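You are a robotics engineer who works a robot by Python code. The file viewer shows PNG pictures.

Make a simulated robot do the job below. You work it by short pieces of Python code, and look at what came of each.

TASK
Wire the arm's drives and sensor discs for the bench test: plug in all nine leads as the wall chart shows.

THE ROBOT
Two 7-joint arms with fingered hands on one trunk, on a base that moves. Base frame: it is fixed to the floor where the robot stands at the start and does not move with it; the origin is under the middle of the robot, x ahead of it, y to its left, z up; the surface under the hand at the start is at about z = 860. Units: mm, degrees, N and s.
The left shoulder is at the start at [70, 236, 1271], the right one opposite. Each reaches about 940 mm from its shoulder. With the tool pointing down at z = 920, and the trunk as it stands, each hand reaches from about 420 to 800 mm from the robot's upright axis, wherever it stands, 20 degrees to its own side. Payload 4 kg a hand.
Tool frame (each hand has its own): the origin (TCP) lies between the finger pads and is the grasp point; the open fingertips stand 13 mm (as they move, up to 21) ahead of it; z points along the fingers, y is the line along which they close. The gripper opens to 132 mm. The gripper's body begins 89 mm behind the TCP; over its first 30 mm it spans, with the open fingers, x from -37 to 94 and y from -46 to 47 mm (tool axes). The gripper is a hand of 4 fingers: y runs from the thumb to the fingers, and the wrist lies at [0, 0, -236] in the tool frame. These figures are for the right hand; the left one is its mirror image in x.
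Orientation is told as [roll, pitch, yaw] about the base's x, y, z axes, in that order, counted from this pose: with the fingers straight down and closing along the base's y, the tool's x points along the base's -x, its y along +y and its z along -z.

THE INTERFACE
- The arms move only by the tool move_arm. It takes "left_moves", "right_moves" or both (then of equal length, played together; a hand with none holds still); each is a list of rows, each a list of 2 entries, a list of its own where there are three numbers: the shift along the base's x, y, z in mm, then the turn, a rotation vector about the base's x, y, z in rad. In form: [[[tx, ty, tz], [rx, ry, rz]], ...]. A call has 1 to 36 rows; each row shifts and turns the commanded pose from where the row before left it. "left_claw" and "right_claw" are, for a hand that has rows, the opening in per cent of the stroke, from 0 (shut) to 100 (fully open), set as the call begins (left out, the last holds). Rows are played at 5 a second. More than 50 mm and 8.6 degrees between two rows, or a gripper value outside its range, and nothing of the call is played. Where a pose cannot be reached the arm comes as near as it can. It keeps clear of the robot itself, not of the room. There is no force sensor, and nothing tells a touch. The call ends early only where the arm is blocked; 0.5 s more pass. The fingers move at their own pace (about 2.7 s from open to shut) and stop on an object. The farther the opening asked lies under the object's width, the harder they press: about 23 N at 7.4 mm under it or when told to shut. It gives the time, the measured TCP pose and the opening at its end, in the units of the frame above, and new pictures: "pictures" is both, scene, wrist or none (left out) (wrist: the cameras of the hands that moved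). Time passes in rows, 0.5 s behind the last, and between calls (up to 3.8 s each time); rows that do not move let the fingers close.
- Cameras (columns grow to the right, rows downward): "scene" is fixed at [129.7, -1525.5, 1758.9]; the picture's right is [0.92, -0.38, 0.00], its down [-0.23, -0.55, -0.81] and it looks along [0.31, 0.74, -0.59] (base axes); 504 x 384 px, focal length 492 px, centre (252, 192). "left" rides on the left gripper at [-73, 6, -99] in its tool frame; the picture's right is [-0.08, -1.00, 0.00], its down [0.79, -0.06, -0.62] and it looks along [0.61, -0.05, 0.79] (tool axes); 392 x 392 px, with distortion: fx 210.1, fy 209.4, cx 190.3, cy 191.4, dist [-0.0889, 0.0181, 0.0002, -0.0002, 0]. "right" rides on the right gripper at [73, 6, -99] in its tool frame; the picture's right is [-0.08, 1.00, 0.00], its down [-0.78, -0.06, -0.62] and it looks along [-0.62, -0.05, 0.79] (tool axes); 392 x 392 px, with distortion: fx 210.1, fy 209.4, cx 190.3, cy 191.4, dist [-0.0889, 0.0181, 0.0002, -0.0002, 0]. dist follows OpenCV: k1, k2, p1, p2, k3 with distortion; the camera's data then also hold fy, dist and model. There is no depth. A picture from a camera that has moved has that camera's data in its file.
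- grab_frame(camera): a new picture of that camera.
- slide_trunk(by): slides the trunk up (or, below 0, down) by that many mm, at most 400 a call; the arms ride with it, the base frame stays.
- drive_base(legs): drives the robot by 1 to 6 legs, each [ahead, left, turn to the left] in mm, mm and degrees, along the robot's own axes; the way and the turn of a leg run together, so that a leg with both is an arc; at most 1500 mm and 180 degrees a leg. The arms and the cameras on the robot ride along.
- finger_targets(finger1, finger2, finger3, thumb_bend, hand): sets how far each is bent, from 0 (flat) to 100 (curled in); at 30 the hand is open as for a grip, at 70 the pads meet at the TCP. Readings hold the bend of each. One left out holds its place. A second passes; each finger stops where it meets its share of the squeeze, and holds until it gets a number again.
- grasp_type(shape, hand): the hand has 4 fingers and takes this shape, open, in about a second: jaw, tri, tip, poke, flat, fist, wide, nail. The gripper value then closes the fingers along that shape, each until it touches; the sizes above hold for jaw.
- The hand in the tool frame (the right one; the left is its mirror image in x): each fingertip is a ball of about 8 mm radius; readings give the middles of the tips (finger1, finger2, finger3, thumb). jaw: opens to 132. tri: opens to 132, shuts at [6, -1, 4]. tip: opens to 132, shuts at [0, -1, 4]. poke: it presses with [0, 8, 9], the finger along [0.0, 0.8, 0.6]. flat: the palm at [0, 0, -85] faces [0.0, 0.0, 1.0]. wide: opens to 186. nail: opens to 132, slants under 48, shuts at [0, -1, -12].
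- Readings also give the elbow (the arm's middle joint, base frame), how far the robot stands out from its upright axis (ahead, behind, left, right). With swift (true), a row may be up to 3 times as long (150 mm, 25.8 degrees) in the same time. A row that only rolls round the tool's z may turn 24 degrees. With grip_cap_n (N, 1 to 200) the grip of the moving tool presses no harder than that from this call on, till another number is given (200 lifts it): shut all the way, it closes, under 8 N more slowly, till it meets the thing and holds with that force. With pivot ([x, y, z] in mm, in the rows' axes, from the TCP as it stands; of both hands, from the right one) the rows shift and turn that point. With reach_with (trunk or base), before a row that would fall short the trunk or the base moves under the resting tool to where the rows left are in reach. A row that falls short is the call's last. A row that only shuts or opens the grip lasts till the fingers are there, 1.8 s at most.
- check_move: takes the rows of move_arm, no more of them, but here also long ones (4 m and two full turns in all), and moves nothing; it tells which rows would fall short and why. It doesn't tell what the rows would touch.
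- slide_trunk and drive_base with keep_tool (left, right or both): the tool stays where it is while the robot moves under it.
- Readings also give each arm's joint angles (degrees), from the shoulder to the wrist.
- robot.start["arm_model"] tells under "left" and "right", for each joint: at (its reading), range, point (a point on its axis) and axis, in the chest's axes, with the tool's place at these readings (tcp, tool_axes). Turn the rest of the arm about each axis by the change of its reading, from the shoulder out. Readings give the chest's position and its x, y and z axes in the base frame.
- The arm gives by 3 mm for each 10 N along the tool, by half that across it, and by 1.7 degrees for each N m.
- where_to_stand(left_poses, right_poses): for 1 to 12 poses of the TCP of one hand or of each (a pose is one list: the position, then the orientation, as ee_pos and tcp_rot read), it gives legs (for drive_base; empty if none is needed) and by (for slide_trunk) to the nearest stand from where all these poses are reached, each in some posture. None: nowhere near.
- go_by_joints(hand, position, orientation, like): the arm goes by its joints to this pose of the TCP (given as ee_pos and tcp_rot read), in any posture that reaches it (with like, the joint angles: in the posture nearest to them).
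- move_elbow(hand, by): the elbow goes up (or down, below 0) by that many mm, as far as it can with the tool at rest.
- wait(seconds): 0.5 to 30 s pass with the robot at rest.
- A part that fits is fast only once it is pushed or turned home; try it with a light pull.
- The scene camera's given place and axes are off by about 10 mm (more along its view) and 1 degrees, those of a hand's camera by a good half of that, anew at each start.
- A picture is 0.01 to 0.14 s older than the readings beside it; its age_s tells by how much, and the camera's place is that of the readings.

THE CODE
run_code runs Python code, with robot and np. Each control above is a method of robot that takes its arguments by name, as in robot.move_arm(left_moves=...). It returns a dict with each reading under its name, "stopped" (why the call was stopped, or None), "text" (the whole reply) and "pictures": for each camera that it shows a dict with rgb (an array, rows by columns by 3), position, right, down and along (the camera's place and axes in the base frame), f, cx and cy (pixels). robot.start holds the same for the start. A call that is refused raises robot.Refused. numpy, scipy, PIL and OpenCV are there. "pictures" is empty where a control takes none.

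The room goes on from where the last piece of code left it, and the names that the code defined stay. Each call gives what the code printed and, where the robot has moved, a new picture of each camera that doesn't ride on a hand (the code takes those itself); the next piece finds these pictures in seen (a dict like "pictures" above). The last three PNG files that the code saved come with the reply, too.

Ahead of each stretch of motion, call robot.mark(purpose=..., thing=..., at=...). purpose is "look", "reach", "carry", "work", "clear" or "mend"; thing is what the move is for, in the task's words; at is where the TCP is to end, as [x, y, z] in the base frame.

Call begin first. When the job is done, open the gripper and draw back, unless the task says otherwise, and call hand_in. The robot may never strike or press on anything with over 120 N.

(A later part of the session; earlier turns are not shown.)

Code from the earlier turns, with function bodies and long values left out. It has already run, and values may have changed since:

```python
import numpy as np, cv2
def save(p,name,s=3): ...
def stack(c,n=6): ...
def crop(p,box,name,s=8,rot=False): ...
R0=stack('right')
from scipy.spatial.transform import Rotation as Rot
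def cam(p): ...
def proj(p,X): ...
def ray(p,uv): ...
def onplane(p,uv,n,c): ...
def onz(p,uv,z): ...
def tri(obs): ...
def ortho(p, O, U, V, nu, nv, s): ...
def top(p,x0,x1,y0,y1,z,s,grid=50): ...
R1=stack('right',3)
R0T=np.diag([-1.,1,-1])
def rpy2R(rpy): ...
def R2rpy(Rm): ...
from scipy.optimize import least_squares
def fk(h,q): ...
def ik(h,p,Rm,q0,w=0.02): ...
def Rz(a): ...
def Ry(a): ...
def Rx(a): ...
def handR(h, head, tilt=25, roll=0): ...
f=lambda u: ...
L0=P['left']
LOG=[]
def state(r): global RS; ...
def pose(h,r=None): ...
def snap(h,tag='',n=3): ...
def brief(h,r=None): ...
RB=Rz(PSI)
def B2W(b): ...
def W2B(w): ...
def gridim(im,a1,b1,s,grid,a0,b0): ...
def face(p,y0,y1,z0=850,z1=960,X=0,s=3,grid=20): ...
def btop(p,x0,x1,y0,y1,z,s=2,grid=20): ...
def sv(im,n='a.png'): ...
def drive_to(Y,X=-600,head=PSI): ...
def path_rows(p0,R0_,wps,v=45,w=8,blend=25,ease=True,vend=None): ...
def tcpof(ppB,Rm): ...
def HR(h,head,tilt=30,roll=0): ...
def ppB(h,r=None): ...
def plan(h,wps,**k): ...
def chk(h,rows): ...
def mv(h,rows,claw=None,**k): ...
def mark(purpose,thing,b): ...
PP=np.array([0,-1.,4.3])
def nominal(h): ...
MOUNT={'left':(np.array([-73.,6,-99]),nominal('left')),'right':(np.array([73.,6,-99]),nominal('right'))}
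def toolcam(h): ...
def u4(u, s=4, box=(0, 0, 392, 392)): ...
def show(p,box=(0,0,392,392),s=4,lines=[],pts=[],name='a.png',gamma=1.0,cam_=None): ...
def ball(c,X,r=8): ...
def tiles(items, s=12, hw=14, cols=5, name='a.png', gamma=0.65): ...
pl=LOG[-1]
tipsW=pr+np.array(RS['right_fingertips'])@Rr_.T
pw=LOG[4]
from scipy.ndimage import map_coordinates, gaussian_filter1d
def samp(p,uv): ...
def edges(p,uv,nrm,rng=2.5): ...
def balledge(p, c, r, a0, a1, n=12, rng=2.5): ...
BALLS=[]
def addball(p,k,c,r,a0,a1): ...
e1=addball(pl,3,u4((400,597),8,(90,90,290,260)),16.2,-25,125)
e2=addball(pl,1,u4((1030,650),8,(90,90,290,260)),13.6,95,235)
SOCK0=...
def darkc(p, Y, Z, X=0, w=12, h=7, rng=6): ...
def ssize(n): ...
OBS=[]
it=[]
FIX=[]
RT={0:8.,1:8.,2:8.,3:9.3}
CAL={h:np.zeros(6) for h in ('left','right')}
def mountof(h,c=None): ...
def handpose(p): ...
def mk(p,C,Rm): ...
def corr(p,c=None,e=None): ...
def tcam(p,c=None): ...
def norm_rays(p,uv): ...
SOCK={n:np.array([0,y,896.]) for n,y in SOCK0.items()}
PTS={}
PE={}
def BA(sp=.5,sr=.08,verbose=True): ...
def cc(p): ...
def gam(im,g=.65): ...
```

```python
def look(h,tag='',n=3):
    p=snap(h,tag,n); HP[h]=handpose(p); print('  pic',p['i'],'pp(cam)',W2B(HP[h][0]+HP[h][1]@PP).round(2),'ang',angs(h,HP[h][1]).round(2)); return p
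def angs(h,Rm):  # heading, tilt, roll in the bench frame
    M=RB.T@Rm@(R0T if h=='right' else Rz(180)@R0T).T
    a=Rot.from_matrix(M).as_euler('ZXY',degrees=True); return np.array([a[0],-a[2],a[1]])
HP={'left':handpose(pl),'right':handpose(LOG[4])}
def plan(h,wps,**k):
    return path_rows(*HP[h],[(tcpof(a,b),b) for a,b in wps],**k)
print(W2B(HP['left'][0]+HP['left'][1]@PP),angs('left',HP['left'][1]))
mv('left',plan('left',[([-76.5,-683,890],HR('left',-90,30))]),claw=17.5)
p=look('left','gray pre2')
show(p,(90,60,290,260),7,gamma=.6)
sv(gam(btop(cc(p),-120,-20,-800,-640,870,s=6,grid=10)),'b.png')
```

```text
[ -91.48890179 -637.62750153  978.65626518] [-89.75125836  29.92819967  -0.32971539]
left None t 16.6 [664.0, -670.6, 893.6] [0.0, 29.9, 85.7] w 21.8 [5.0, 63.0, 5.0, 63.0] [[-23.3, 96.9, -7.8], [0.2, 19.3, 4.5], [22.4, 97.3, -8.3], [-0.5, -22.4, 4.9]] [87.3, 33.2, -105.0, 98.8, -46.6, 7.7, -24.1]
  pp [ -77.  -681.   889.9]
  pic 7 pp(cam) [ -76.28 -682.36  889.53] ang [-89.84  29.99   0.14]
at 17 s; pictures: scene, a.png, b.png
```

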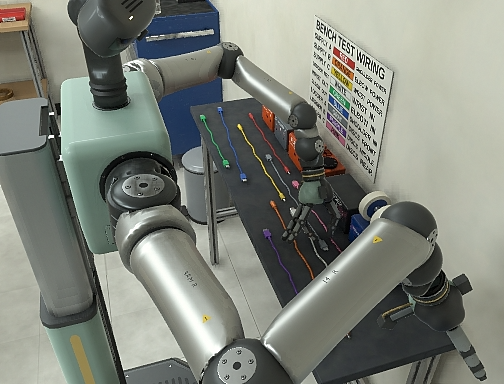

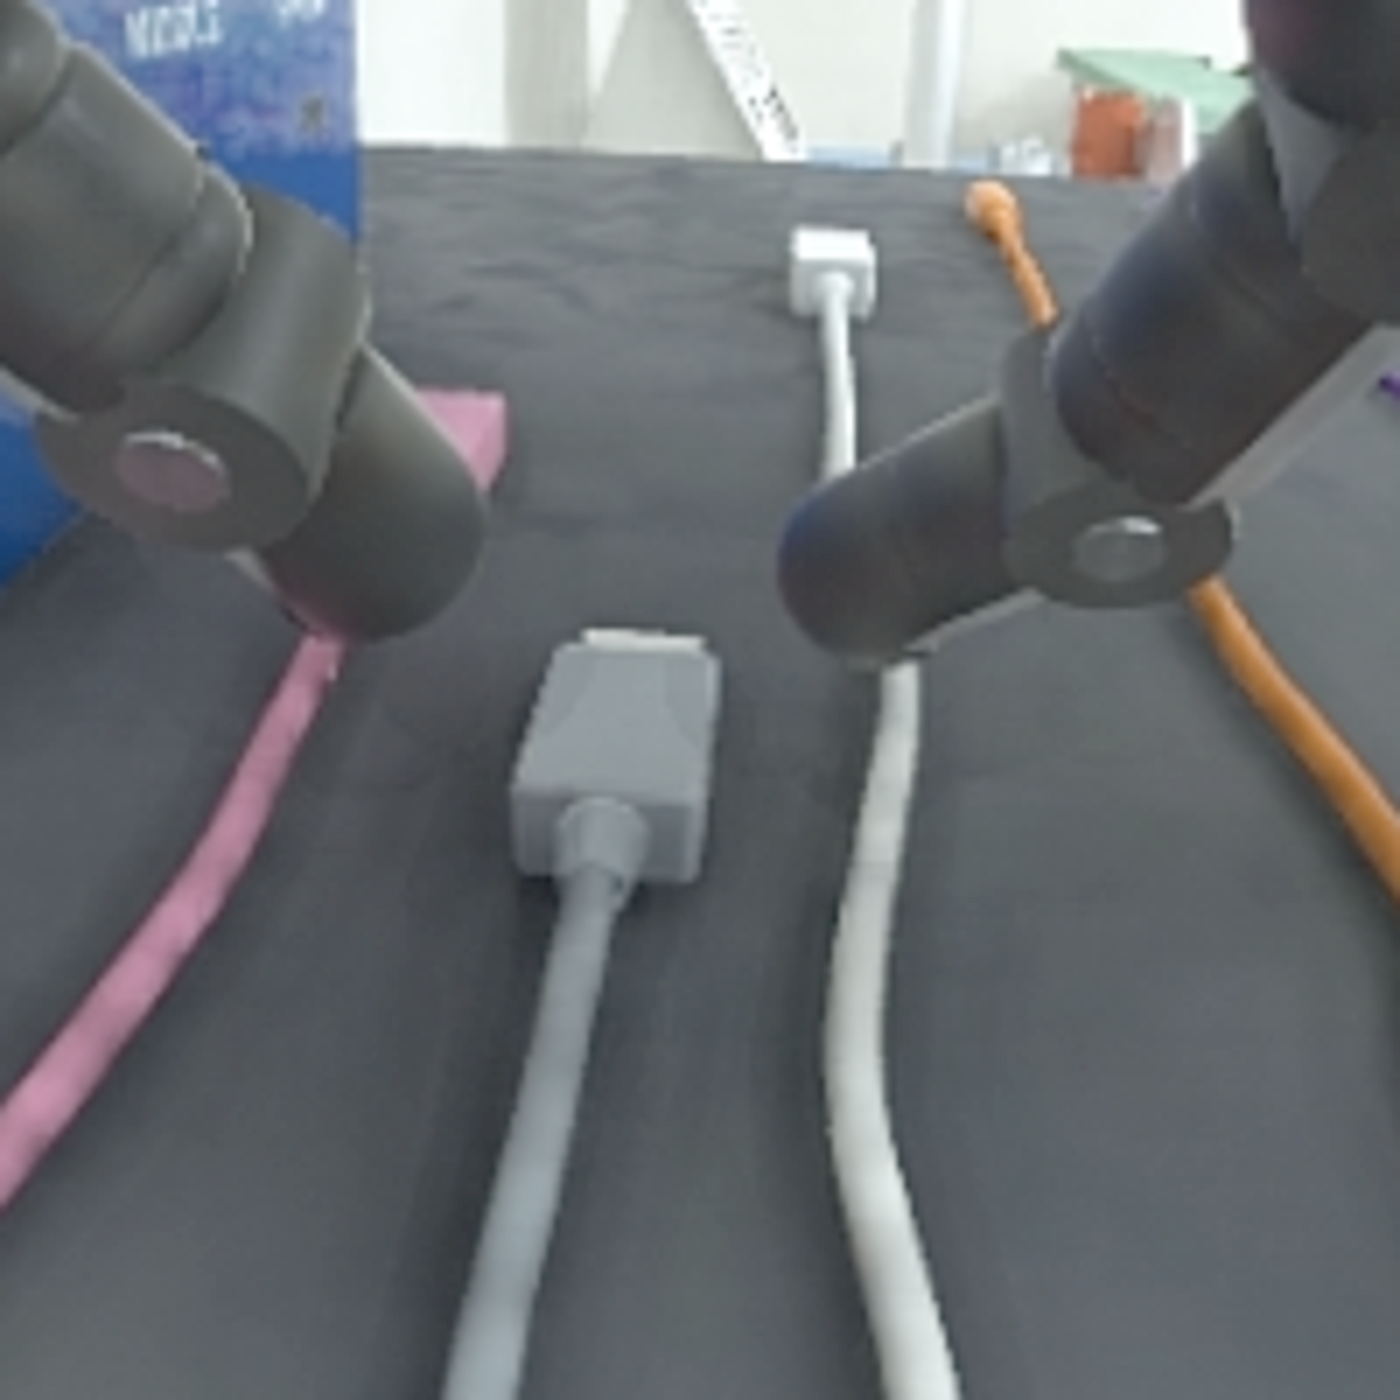

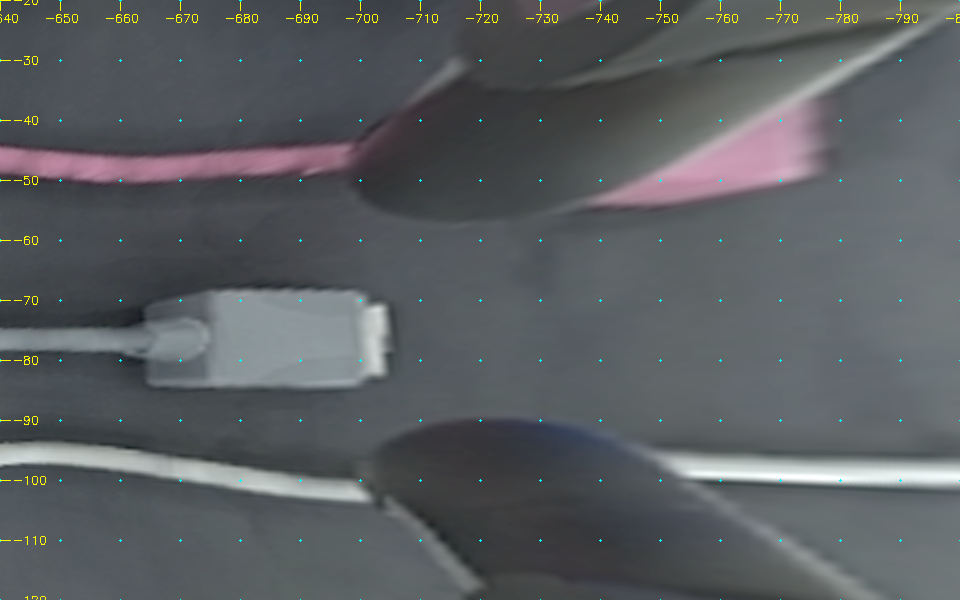

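```python
p7=LOG[7]
def addsock(p,names,rng=3,showit=True,minc=.5):
    q=cc(p); it=[]
    for n in names:
        X,Y,Z=SOCK[n]; uv0=proj(q,B2W(SOCK[n]))[0]
        if not(12<uv0[0]<380 and 12<uv0[1]<380): continue
        uv,b,c=darkc(q,Y,Z,X,*ssize(n),rng=rng); print(n,(b-SOCK[n]).round(2),round(float(c),2))
        if c>minc:
            OBS[:]=[o for o in OBS if not(o[0]==p['i'] and o[1]==n)]; OBS.append((p['i'],n,uv,.2)); it.append((p,uv,n))
    if showit and it: tiles(it,s=6,hw=20,cols=min(6,len(it)),name='c.png')
addsock(p7,['B','C','REAR'])
b7=(90,60,290,260); b6=(90,90,290,260)
for n,u6,u7 in [('gRL',(532,1298),(514,790)),('gRR',(672,1312),(708,796)),('gFL',(570,1152),(556,646)),('gFR',(687,1164),(720,653)),('gTL',(592,1128),(585,630)),('gTR',(682,1133),(703,636))]:
    a,b=u4(u6,8,b6),u4(u7,7,b7); PTS[n]=W2B(tri([(cc(pl),a),(cc(p7),b)])[0]); OBS+= [(6,n,a,.4),(7,n,b,.4)]
print({n:v.round(1) for n,v in PTS.items()})
# the same corners from the right camera (read in the rectified view)
for n,b in [('gTL',(-72.3,-708.3)),('gTR',(-86,-708.3)),('gFL',(-68.3,-702.7)),('gRL',(-68.3,-676.3))]:
    OBS.append((3,n,proj(cc(LOG[3]),B2W([b[0],b[1],870]))[0],.5))
addball(p7,3,u4((373,522),7,b7),16.2,-25,115); addball(p7,1,u4((875,570),7,b7),13.6,95,225)
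BA()
show(p7,s=3,gamma=.7)
```

```text
REAR [ 0.  3. -3.] 0.28
{'gRL': array([ -68. , -680.5,  866.2]), 'gRR': array([ -85.1, -679.1,  867.8]), 'gFL': array([ -67.9, -706.1,  866.7]), 'gFR': array([ -84.4, -704.1,  868.2]), 'gTL': array([ -69.9, -712.9,  865.1]), 'gTR': array([ -82.4, -714. ,  864.8])}
cost 56.7 322
left [ 3.53  2.9   6.72 -0.5   0.49  0.29] [0.38 0.54 0.53 0.23 0.15 0.12]
right [ 2.45 -0.59 -1.1   0.18 -0.41  0.21] [0.48 0.67 0.61 0.16 0.14 0.13]
plane [ -1.54   0.36 899.71] [1.11 3.22 1.  ]
{'A': [-1.6, -570.3, 899.7], 'B': [-1.5, -605.9, 899.7], 'C': [-1.6, -642.0, 899.7], 'EL_IN': [-1.5, -328.0, 899.7], 'EL_OUT': [-1.5, -291.6, 899.7], 'EL_P': [-1.5, -255.1, 899.7], 'FRONT': [-1.7, -842.3, 899.7], 'MID': [-1.7, -782.8, 899.7], 'NET': [-1.6, -534.2, 899.7], 'REAR': [-1.6, -723.1, 899.7], 'SUP_B': [-1.4, -149.5, 899.7], 'SUP_C': [-1.4, -186.1, 899.7], 'WR_IN': [-1.5, -463.7, 899.7], 'WR_OUT': [-1.5, -427.5, 899.7], 'WR_P': [-1.5, -391.4, 899.7], 'gFL': [-68.2, -702.9, 869.0], 'gFR': [-84.5, -701.2, 870.4], 'gRL': [-68.6, -676.6, 869.5], 'gRR': [-84.9, -676.1, 870.5], 'gTL': [-70.2, -710.1, 867.2], 'gTR': [-82.5, -711.4, 866.6]}
0 right [-0.1   0.01 -0.02  0.    0.01 -0.  ] rms 0.08 tcp read-cam [-0.1  0.4  0.8]
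2 right [-0.29 -0.05  0.11 -0.01  0.02 -0.01] rms 0.06 tcp read-cam [-0.1  0.5  0.7]
3 right [ 0.43  0.02  0.02  0.01 -0.04  0.01] rms 0.11 tcp read-cam [ 2.6 -0.9 -0.1]
6 left [ 0.3   0.22 -0.38 -0.   -0.01  0.  ] rms 0.18 tcp read-cam [-1.5 -0.7  0. ]
7 left [-0.39 -0.19  0.39 -0.    0.    0.  ] rms 0.12 tcp read-cam [-0.6  1.4  0.3]
tips [[0.1, -0.3, -0.1], [-0.3, 0.4, 0.2], [0.0, 0.3, 0.2], [-0.2, -0.5, 0.1], [-0.1, -0.2, -0.2], [0.1, 0.2, -0.2], [0.1, -0.6, 0.2], [0.2, 0.2, -0.3], [0.5, 0.3, -0.4], [-0.5, 0.2, 0.3]]
at 17 s; pictures: a.png
```

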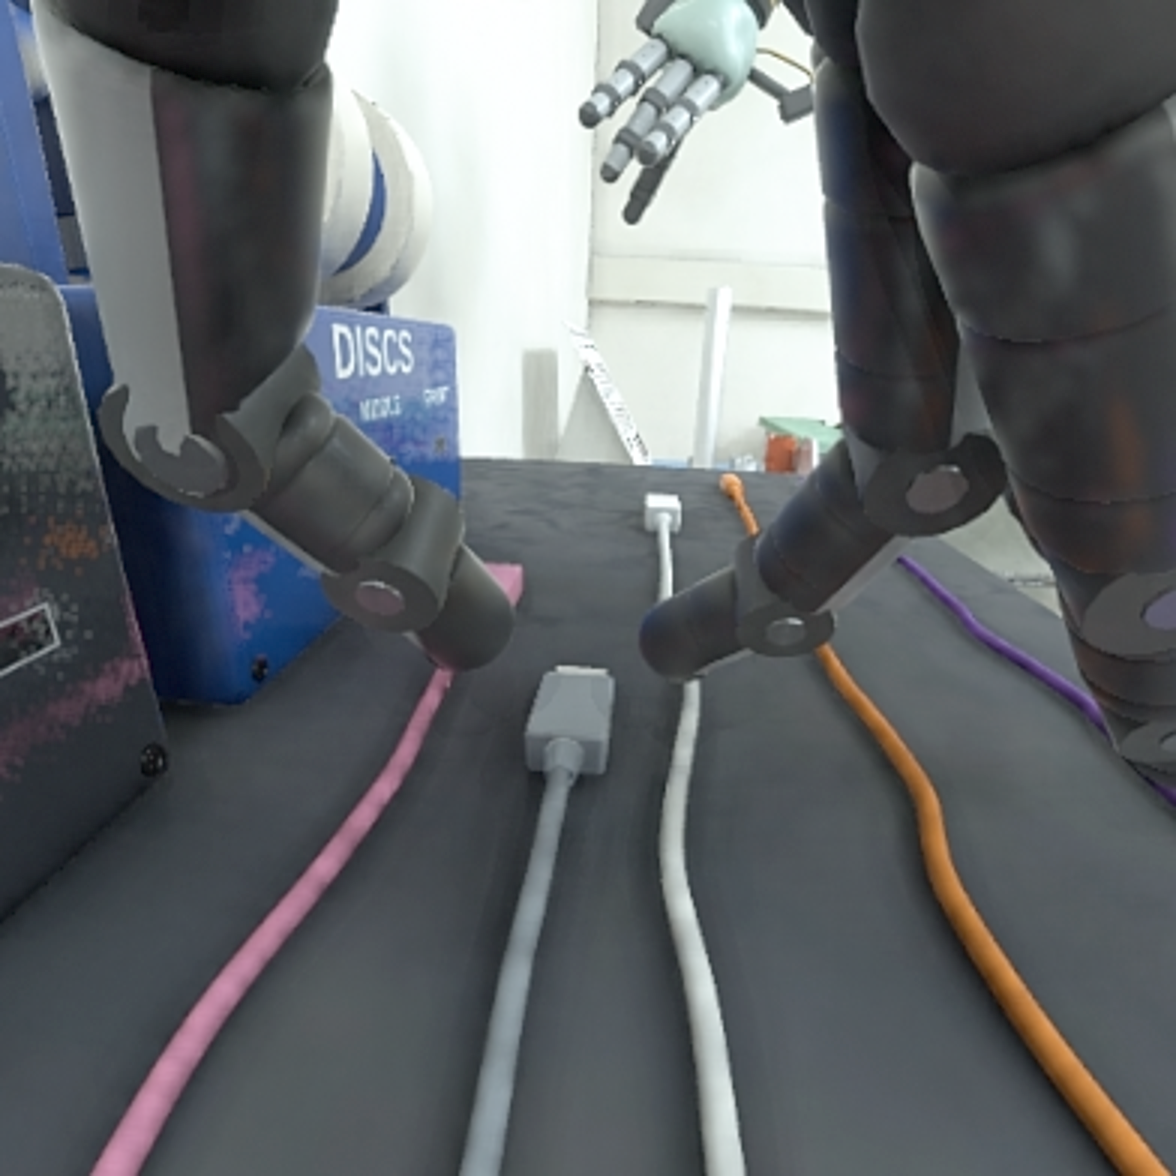

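```python
HP['left']=handpose(p7)
mv('left',plan('left',[([-76.0,-683.5,869.0],HR('left',-90,28))],v=10))
p=look('left','gray down')
show(p,(90,60,290,260),7,gamma=.6)
```

```text
left None t 17.9 [662.4, -674.0, 875.4] [0.1, 28.4, 85.3] w 22.4 [5.0, 63.0, 4.0, 63.0] [[-23.6, 97.8, -8.0], [-0.6, 19.7, 5.1], [22.6, 98.9, -8.7], [-0.5, -22.4, 4.9]] [86.9, 31.0, -107.3, 96.7, -45.7, 7.3, -24.6]
  pp [ -78.3 -684.4  871.6]
  pic 8 pp(cam) [ -76.92 -684.23  872.45] ang [-90.31  28.35  -0.05]
at 18 s; pictures: scene, a.png
```

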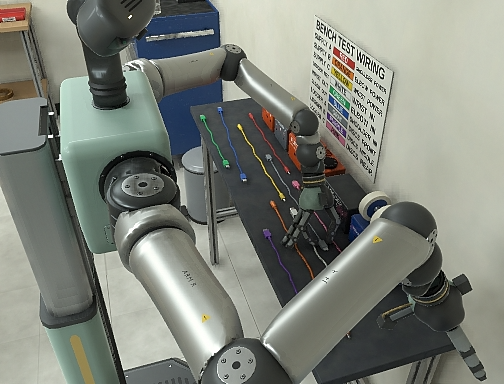

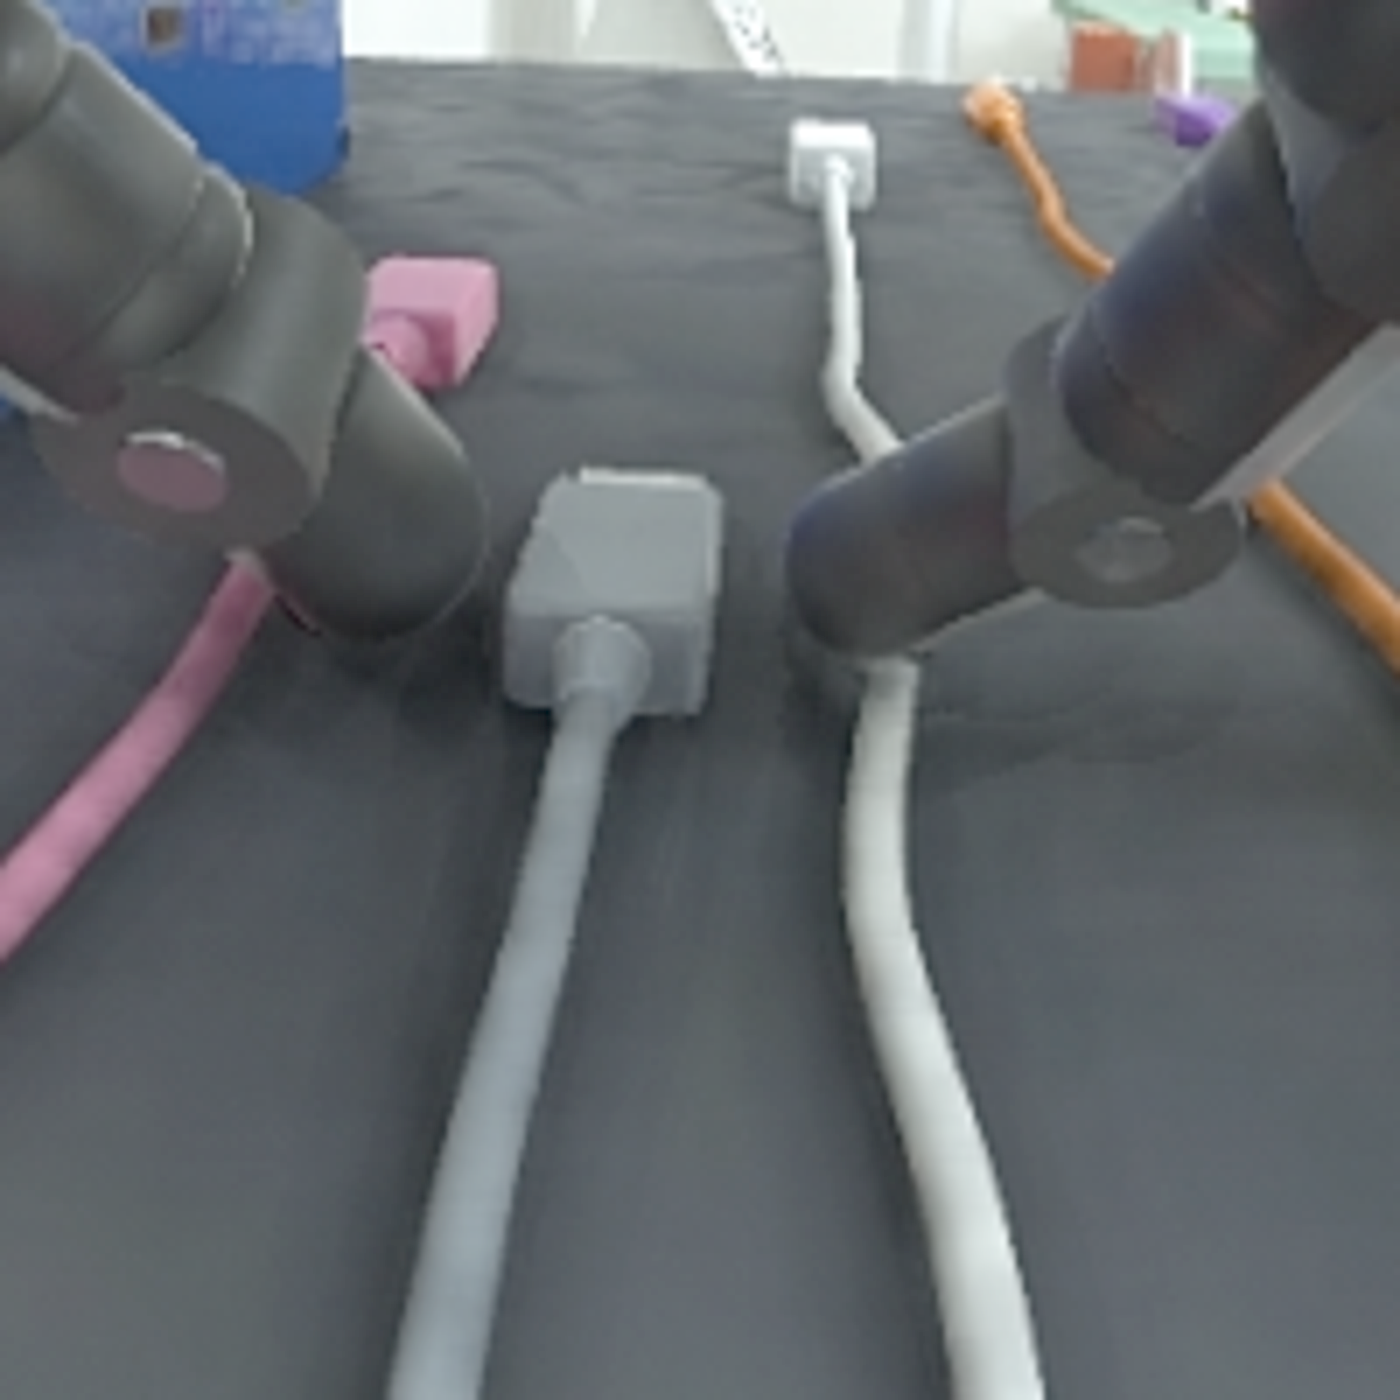

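```python
def rel(h,ds,claw=None,**k):  # rows given as shifts in the bench frame
    return mv(h,[[(RB@np.array(d[:3],float)).tolist(),(RB@np.radians(d[3:6])).tolist() if len(d)>3 else [0,0,0]] for d in ds],claw,**k)
mark("reach","gray lead",[-76,-683,869])
rel('left',[(0,0,5),(.8,0,0)],claw=13.3)
rel('left',[(0,0,-3),(0,0,-2.3)])
p=look('left','gray down2')
show(p,(90,60,290,260),7,gamma=.6)
```

```text
left None t 18.9 [665.9, -674.8, 877.9] [-0.2, 27.8, 85.2] w 17.7 [2.0, 65.0, 1.0, 65.0] [[-22.5, 100.8, -11.3], [0.4, 15.6, 5.5], [23.1, 101.8, -11.6], [-0.4, -17.6, 4.1]] [87.3, 30.7, -107.1, 96.8, -46.4, 7.1, -24.3]
  pp [ -74.8 -684.9  874.1]
left None t 19.6 [664.1, -674.8, 877.1] [-0.2, 28.0, 85.1] w 17.7 [1.0, 65.0, 1.0, 64.0] [[-23.1, 103.4, -10.8], [0.4, 15.6, 5.5], [23.3, 103.4, -12.0], [-0.4, -17.6, 4.1]] [86.9, 30.6, -107.3, 96.6, -46.0, 6.9, -24.6]
  pp [ -76.6 -685.   873.3]
  pic 9 pp(cam) [ -75.18 -684.22  870.1 ] ang [-90.33  27.96   0.21]
at 20 s; pictures: scene, a.png
```

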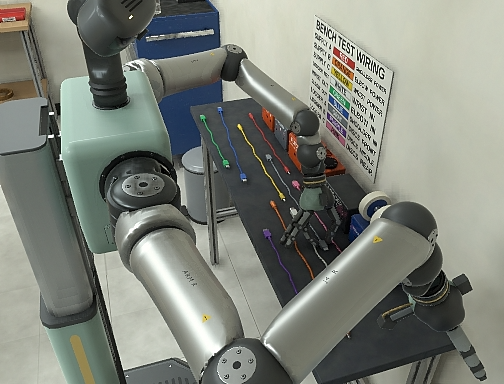

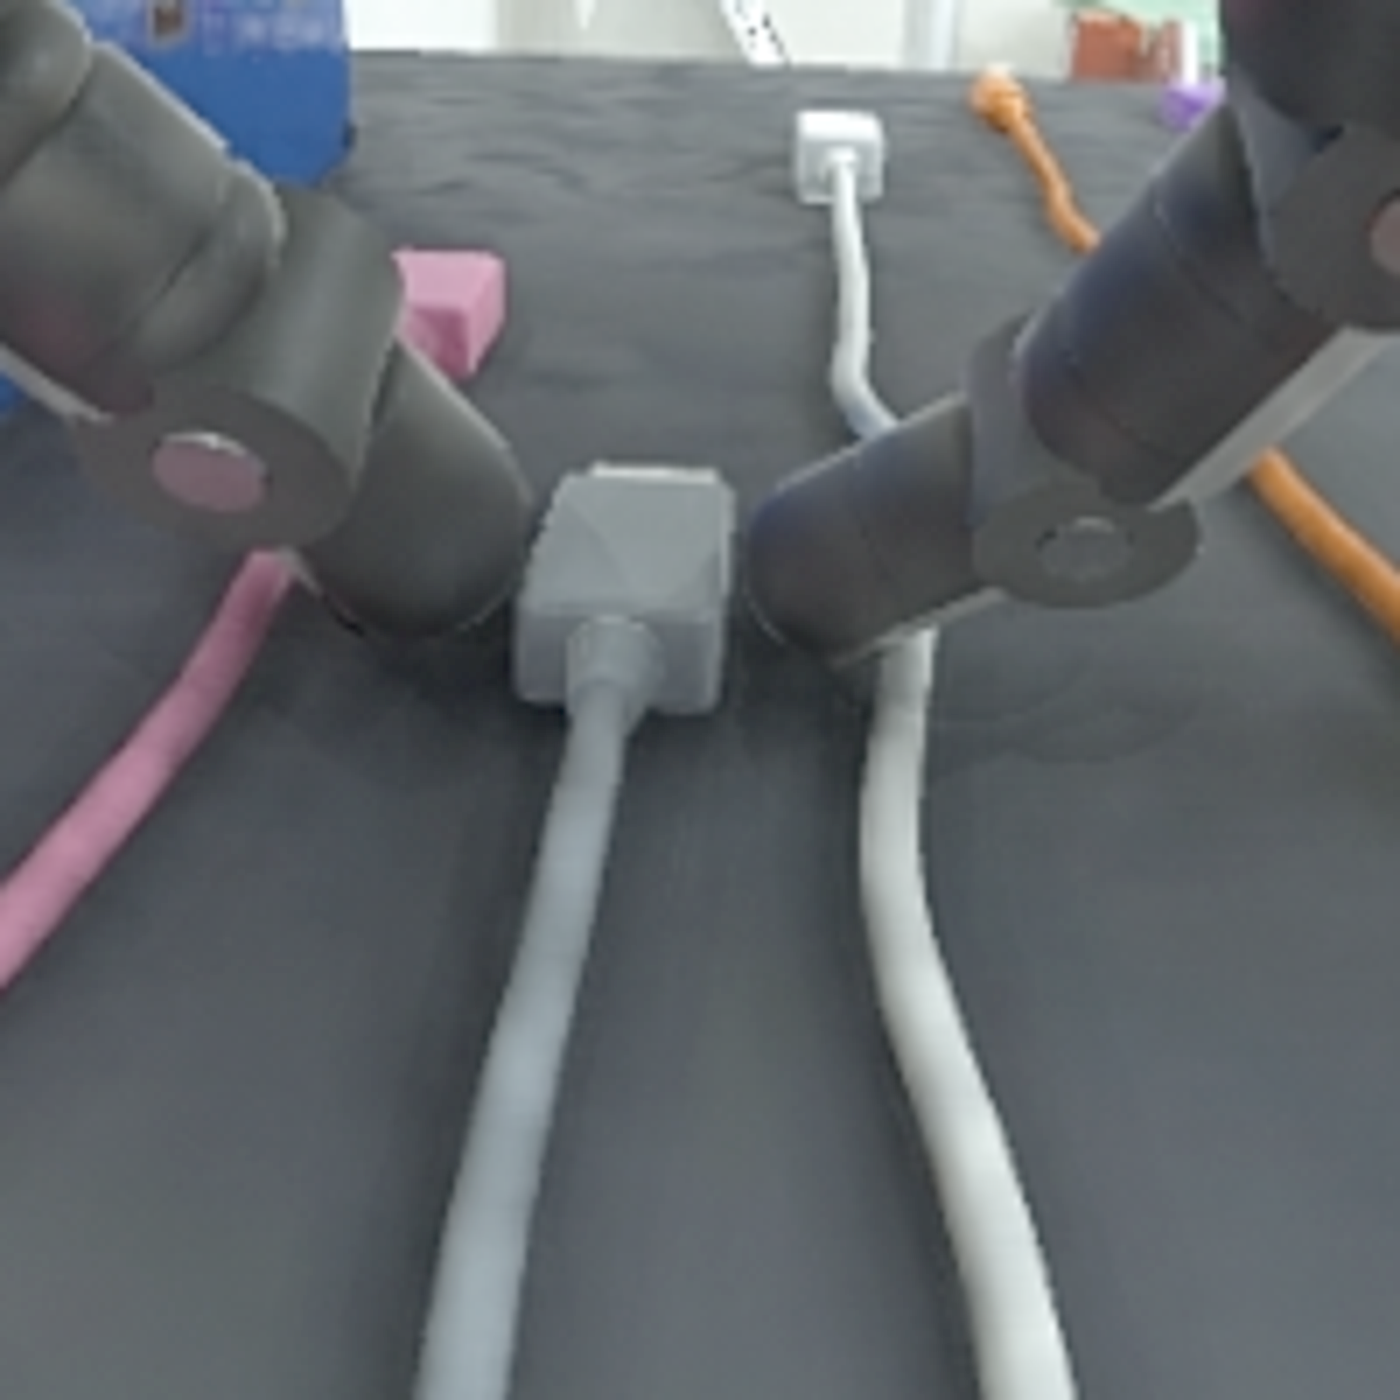

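```python
rel('left',[(0,0,0)],claw=0)
p=look('left','gray closed')
show(p,(90,60,290,260),7,gamma=.6)
```

```text
left None t 20.5 [664.6, -674.8, 877.0] [-0.4, 28.0, 85.2] w 13.6 [6.0, 69.0, 6.0, 66.0] [[-22.5, 97.5, -9.5], [0.8, 10.8, 3.2], [23.3, 98.8, -9.1], [0.7, -14.5, 3.8]] [86.9, 30.7, -107.3, 96.6, -45.9, 6.7, -24.6]
  pp [ -76.  -685.   873.2]
  pic 10 pp(cam) [ -74.7  -684.12  869.98] ang [-90.3   27.99   0.33]
at 21 s; pictures: scene, a.png
```

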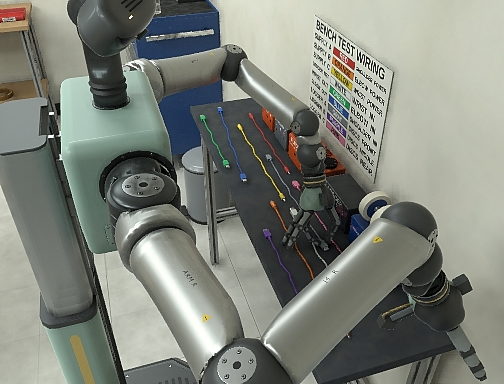

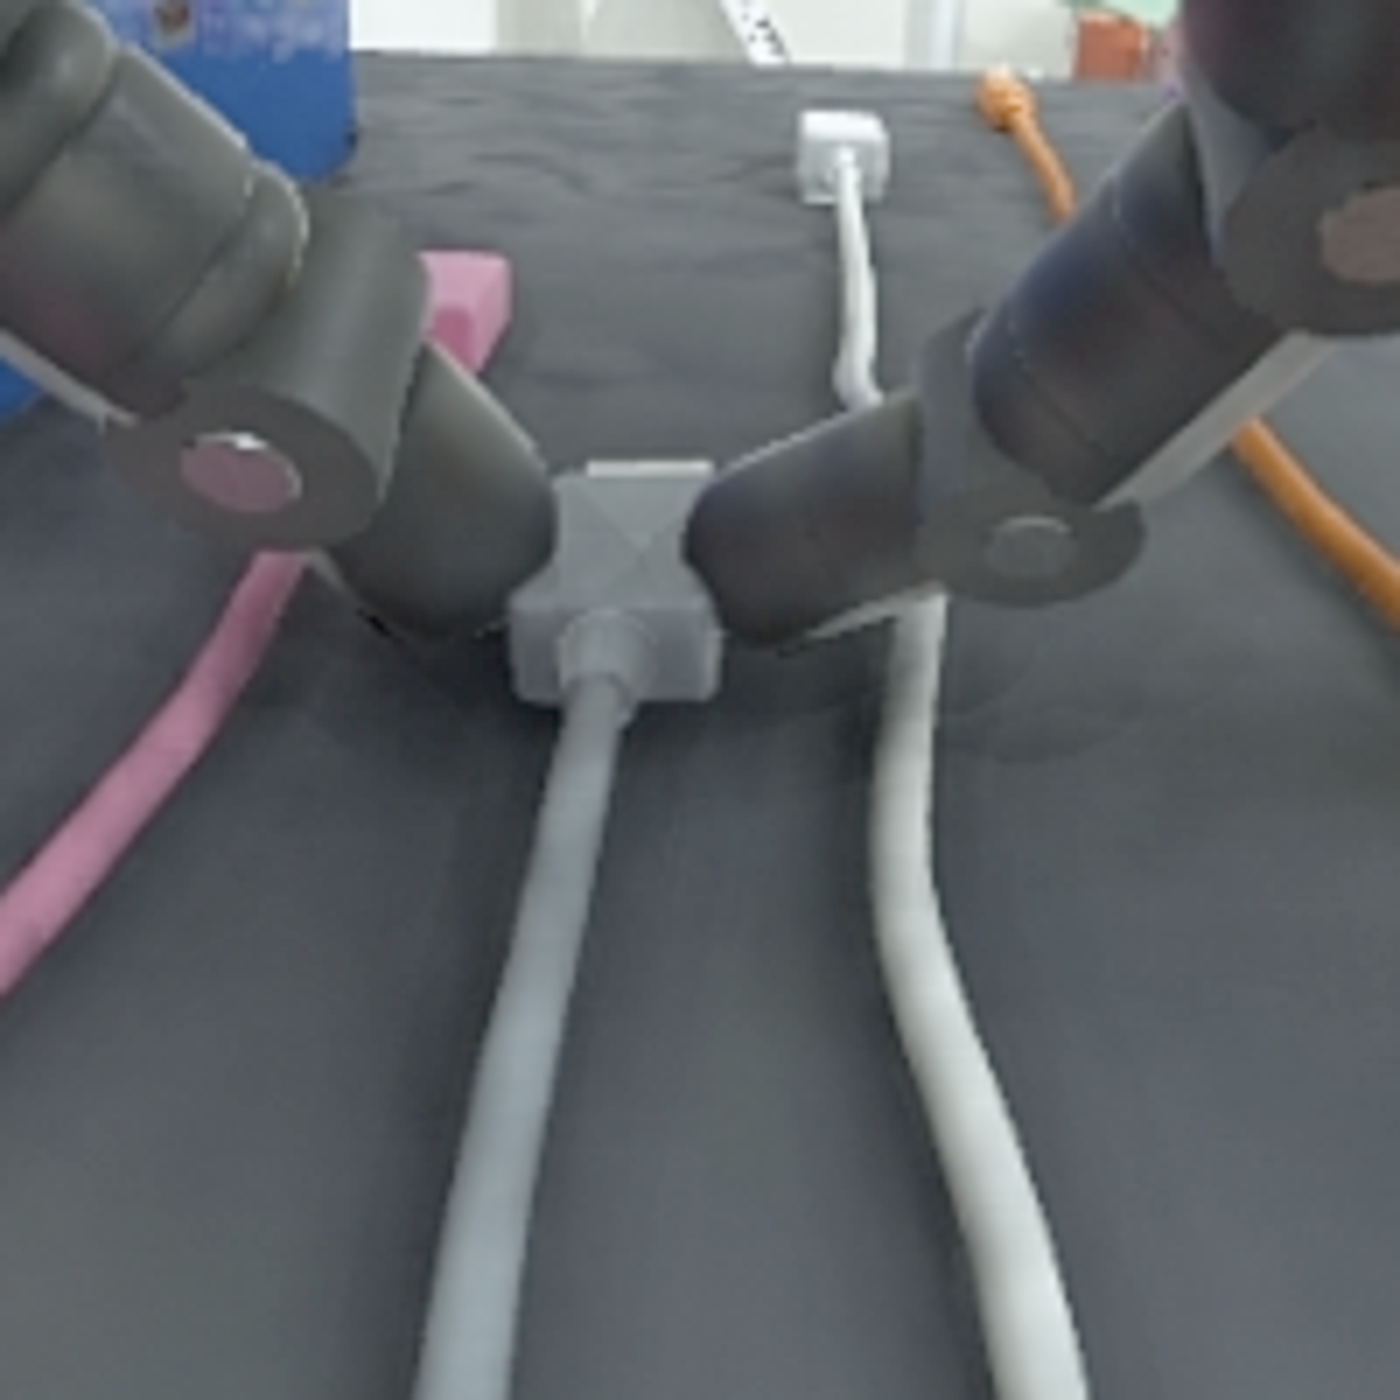

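```python
mark("carry","gray lead",[-60,-842,905])
rel('left',[(0,0,5),(0,-2,8),(0,-6,12),(0,-8,10)])
p=look('left','gray lifted')
show(p,(90,60,290,260),7,gamma=.6)
```

```text
left None t 21.8 [661.9, -690.5, 908.2] [-0.1, 27.9, 85.2] w 8.4 [23.0, 72.0, 26.0, 67.0] [[-23.4, 81.6, 3.1], [-0.5, 5.1, 1.8], [22.4, 77.9, 3.7], [-0.5, -11.9, 1.5]] [89.5, 29.5, -104.9, 98.2, -49.0, 7.6, -20.9]
  pp [ -77.5 -700.8  904.4]
  pic 11 pp(cam) [ -75.61 -699.55  903.7 ] ang [-90.33  27.81   0.06]
at 22 s; pictures: scene, a.png
```

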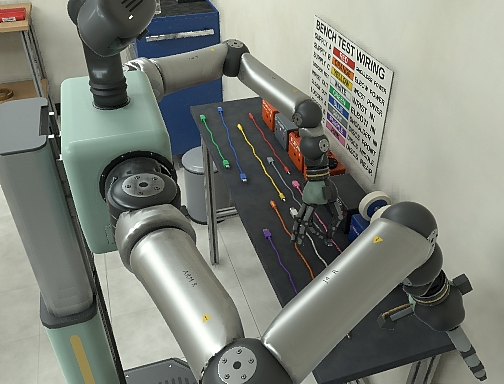

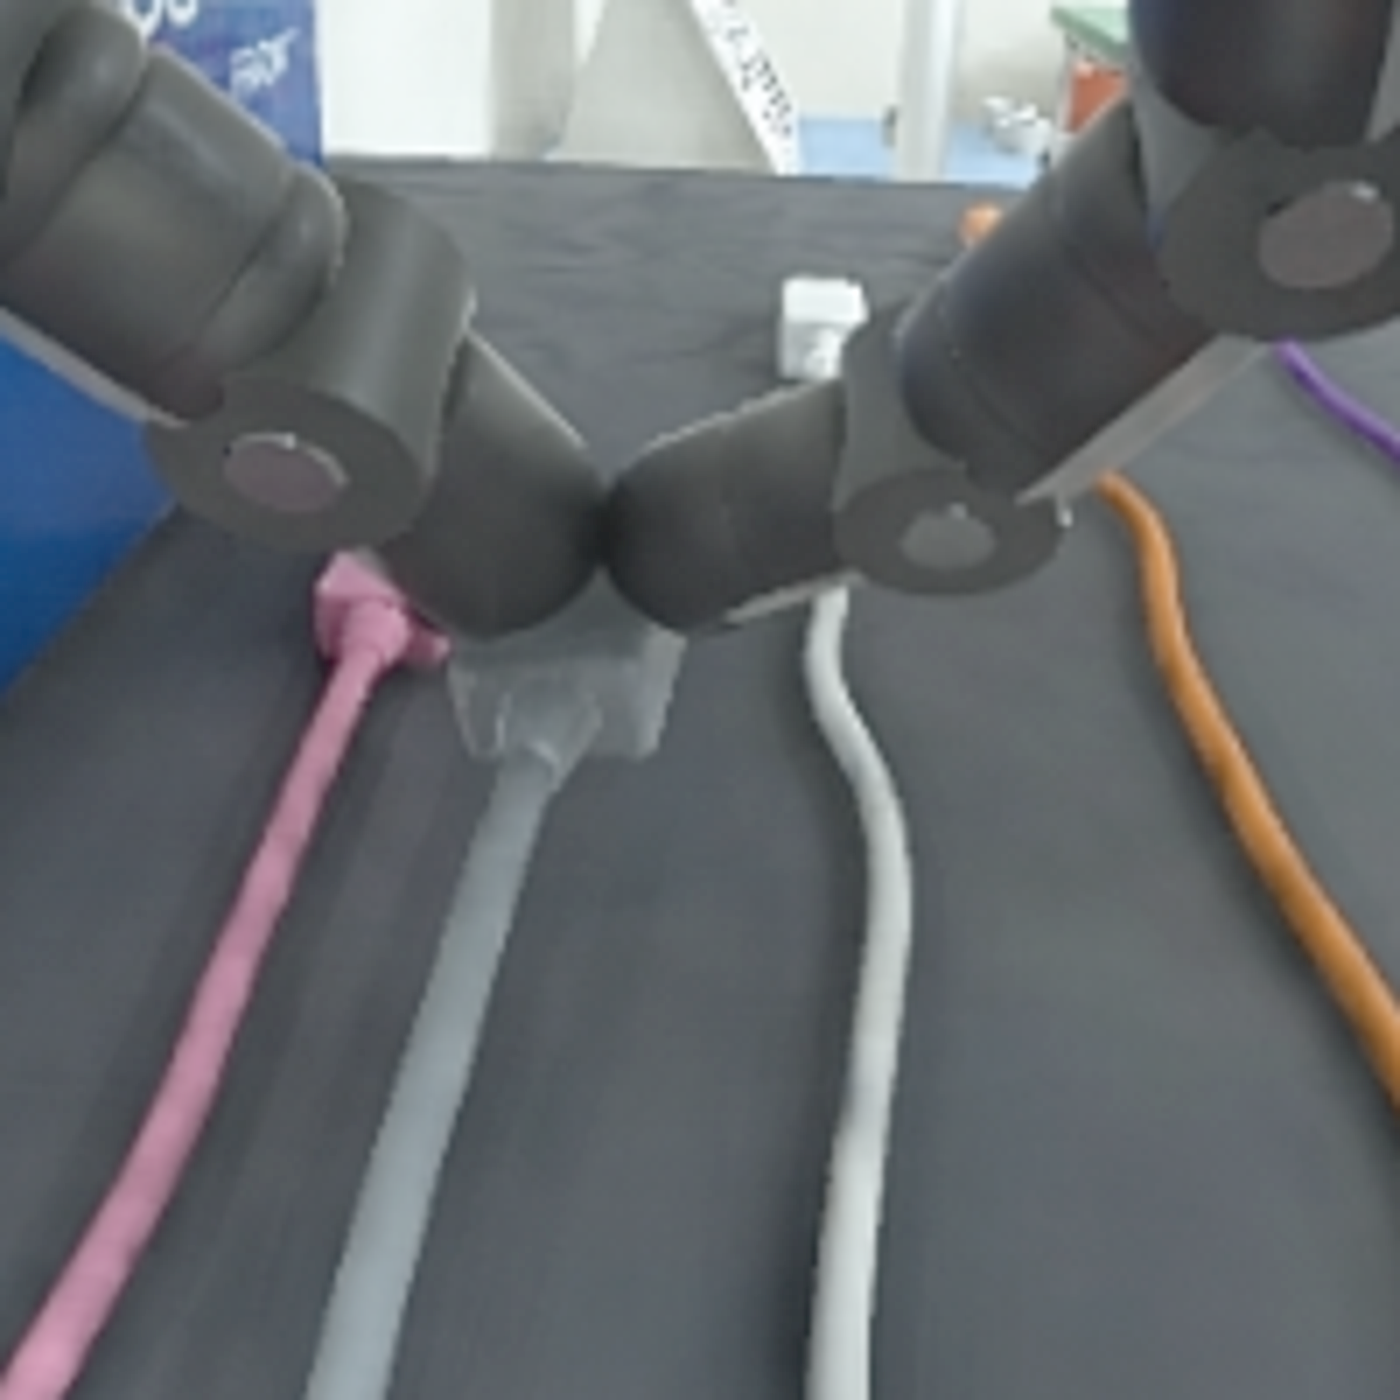

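```python
p=look('left','gray slipped')
show(p,(0,0,392,392),4,gamma=.6)
print(robot.grab_frame(camera='left')['text'])
```

```text
pic 12 pp(cam) [ -75.61 -699.55  903.7 ] ang [-90.33  27.81   0.06]
taken
at 22 s; pictures: a.png
```

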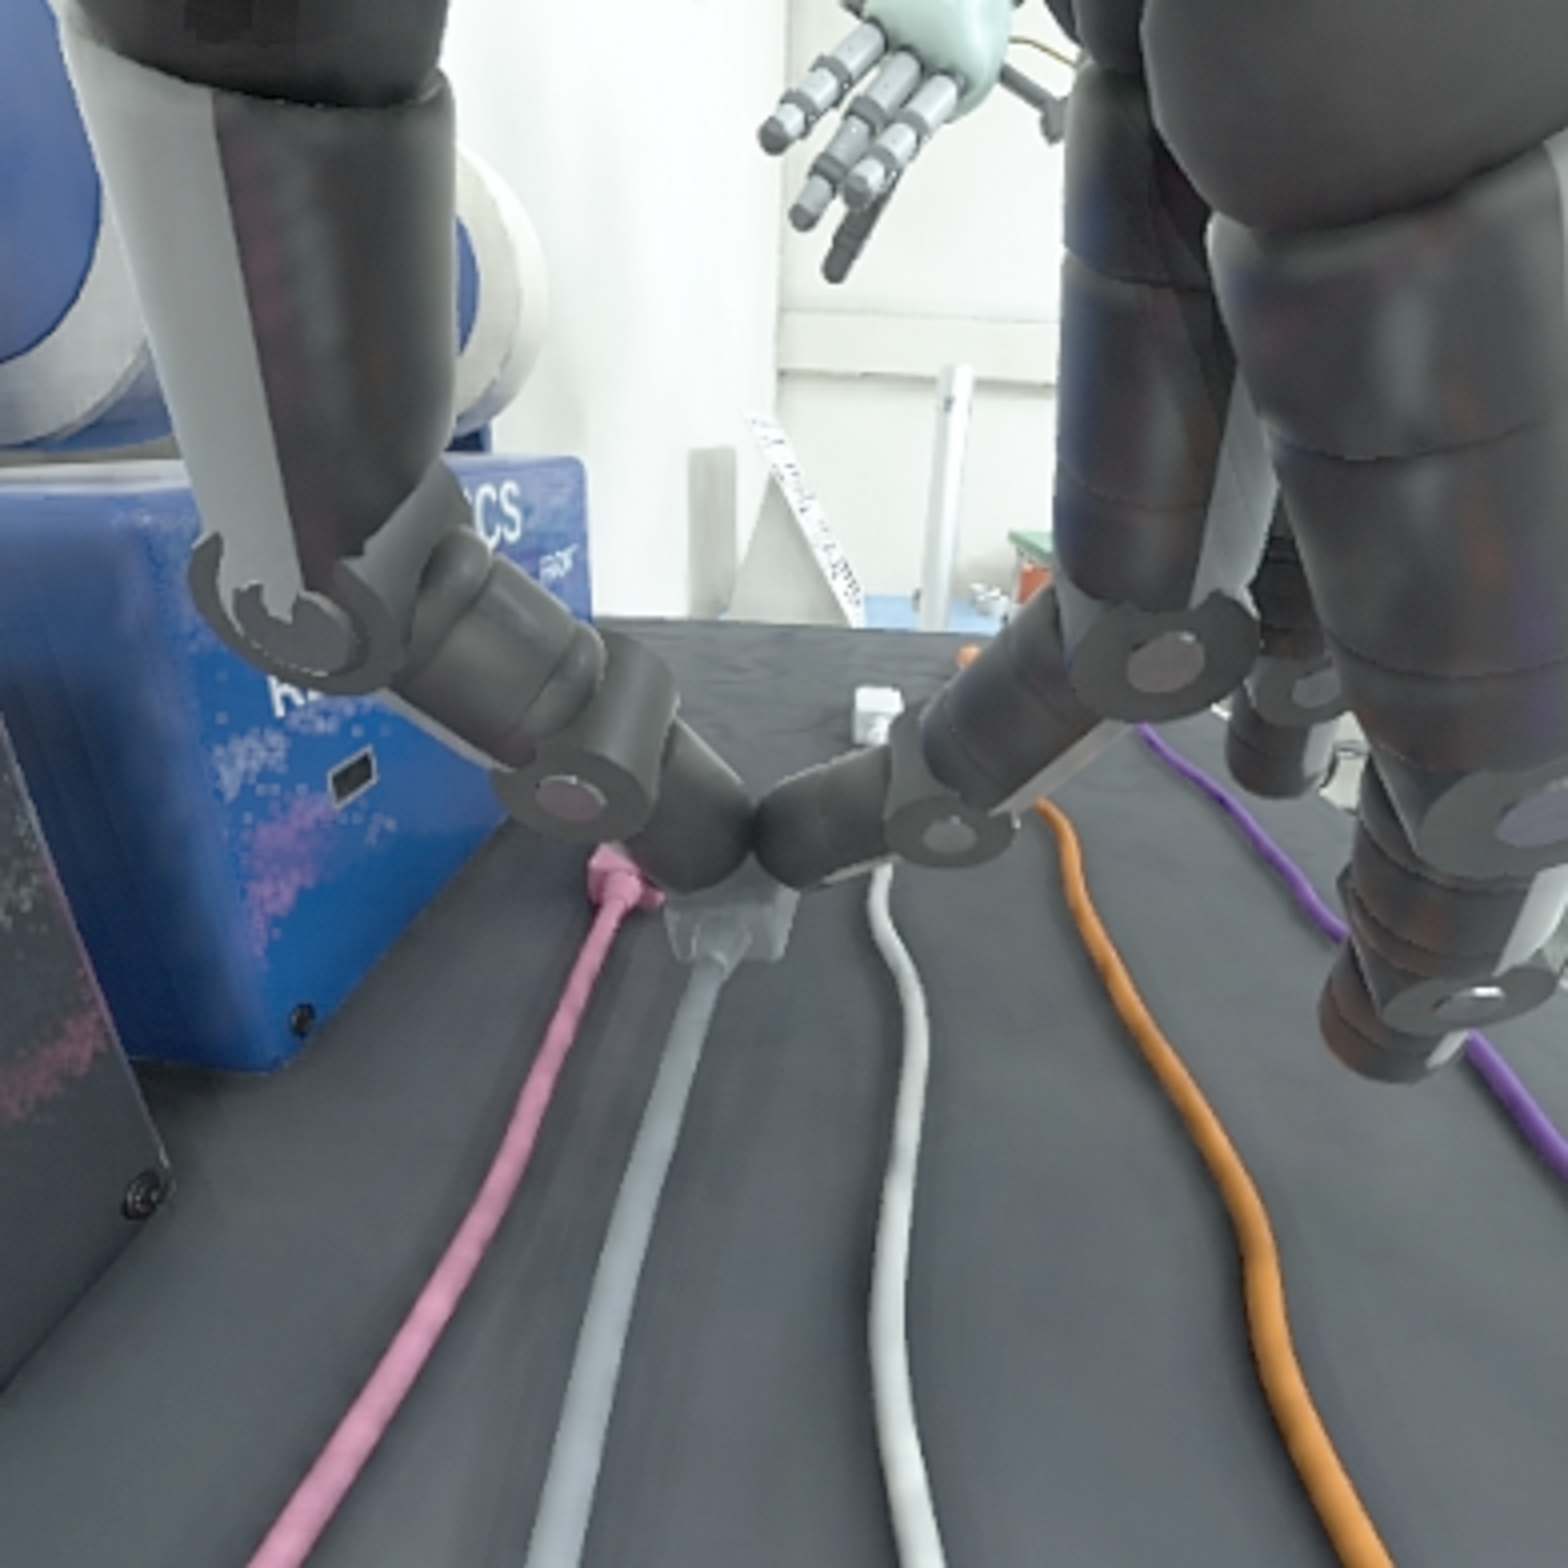

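```python
p=snap('left','gray slipped',10)
def enh(im,lo=1,hi=99):
    a,b=np.percentile(im,[lo,hi]); return (np.clip((im-a)/(b-a),0,1)*255).astype(np.uint8)
sv(enh(show(p,(175,135,245,200),18,name=None),1,93))
S=stack('scene',4); crop(S,(275,170,365,270),'b.png',12)
```

```text
at 22 s; pictures: a.png, b.png
```

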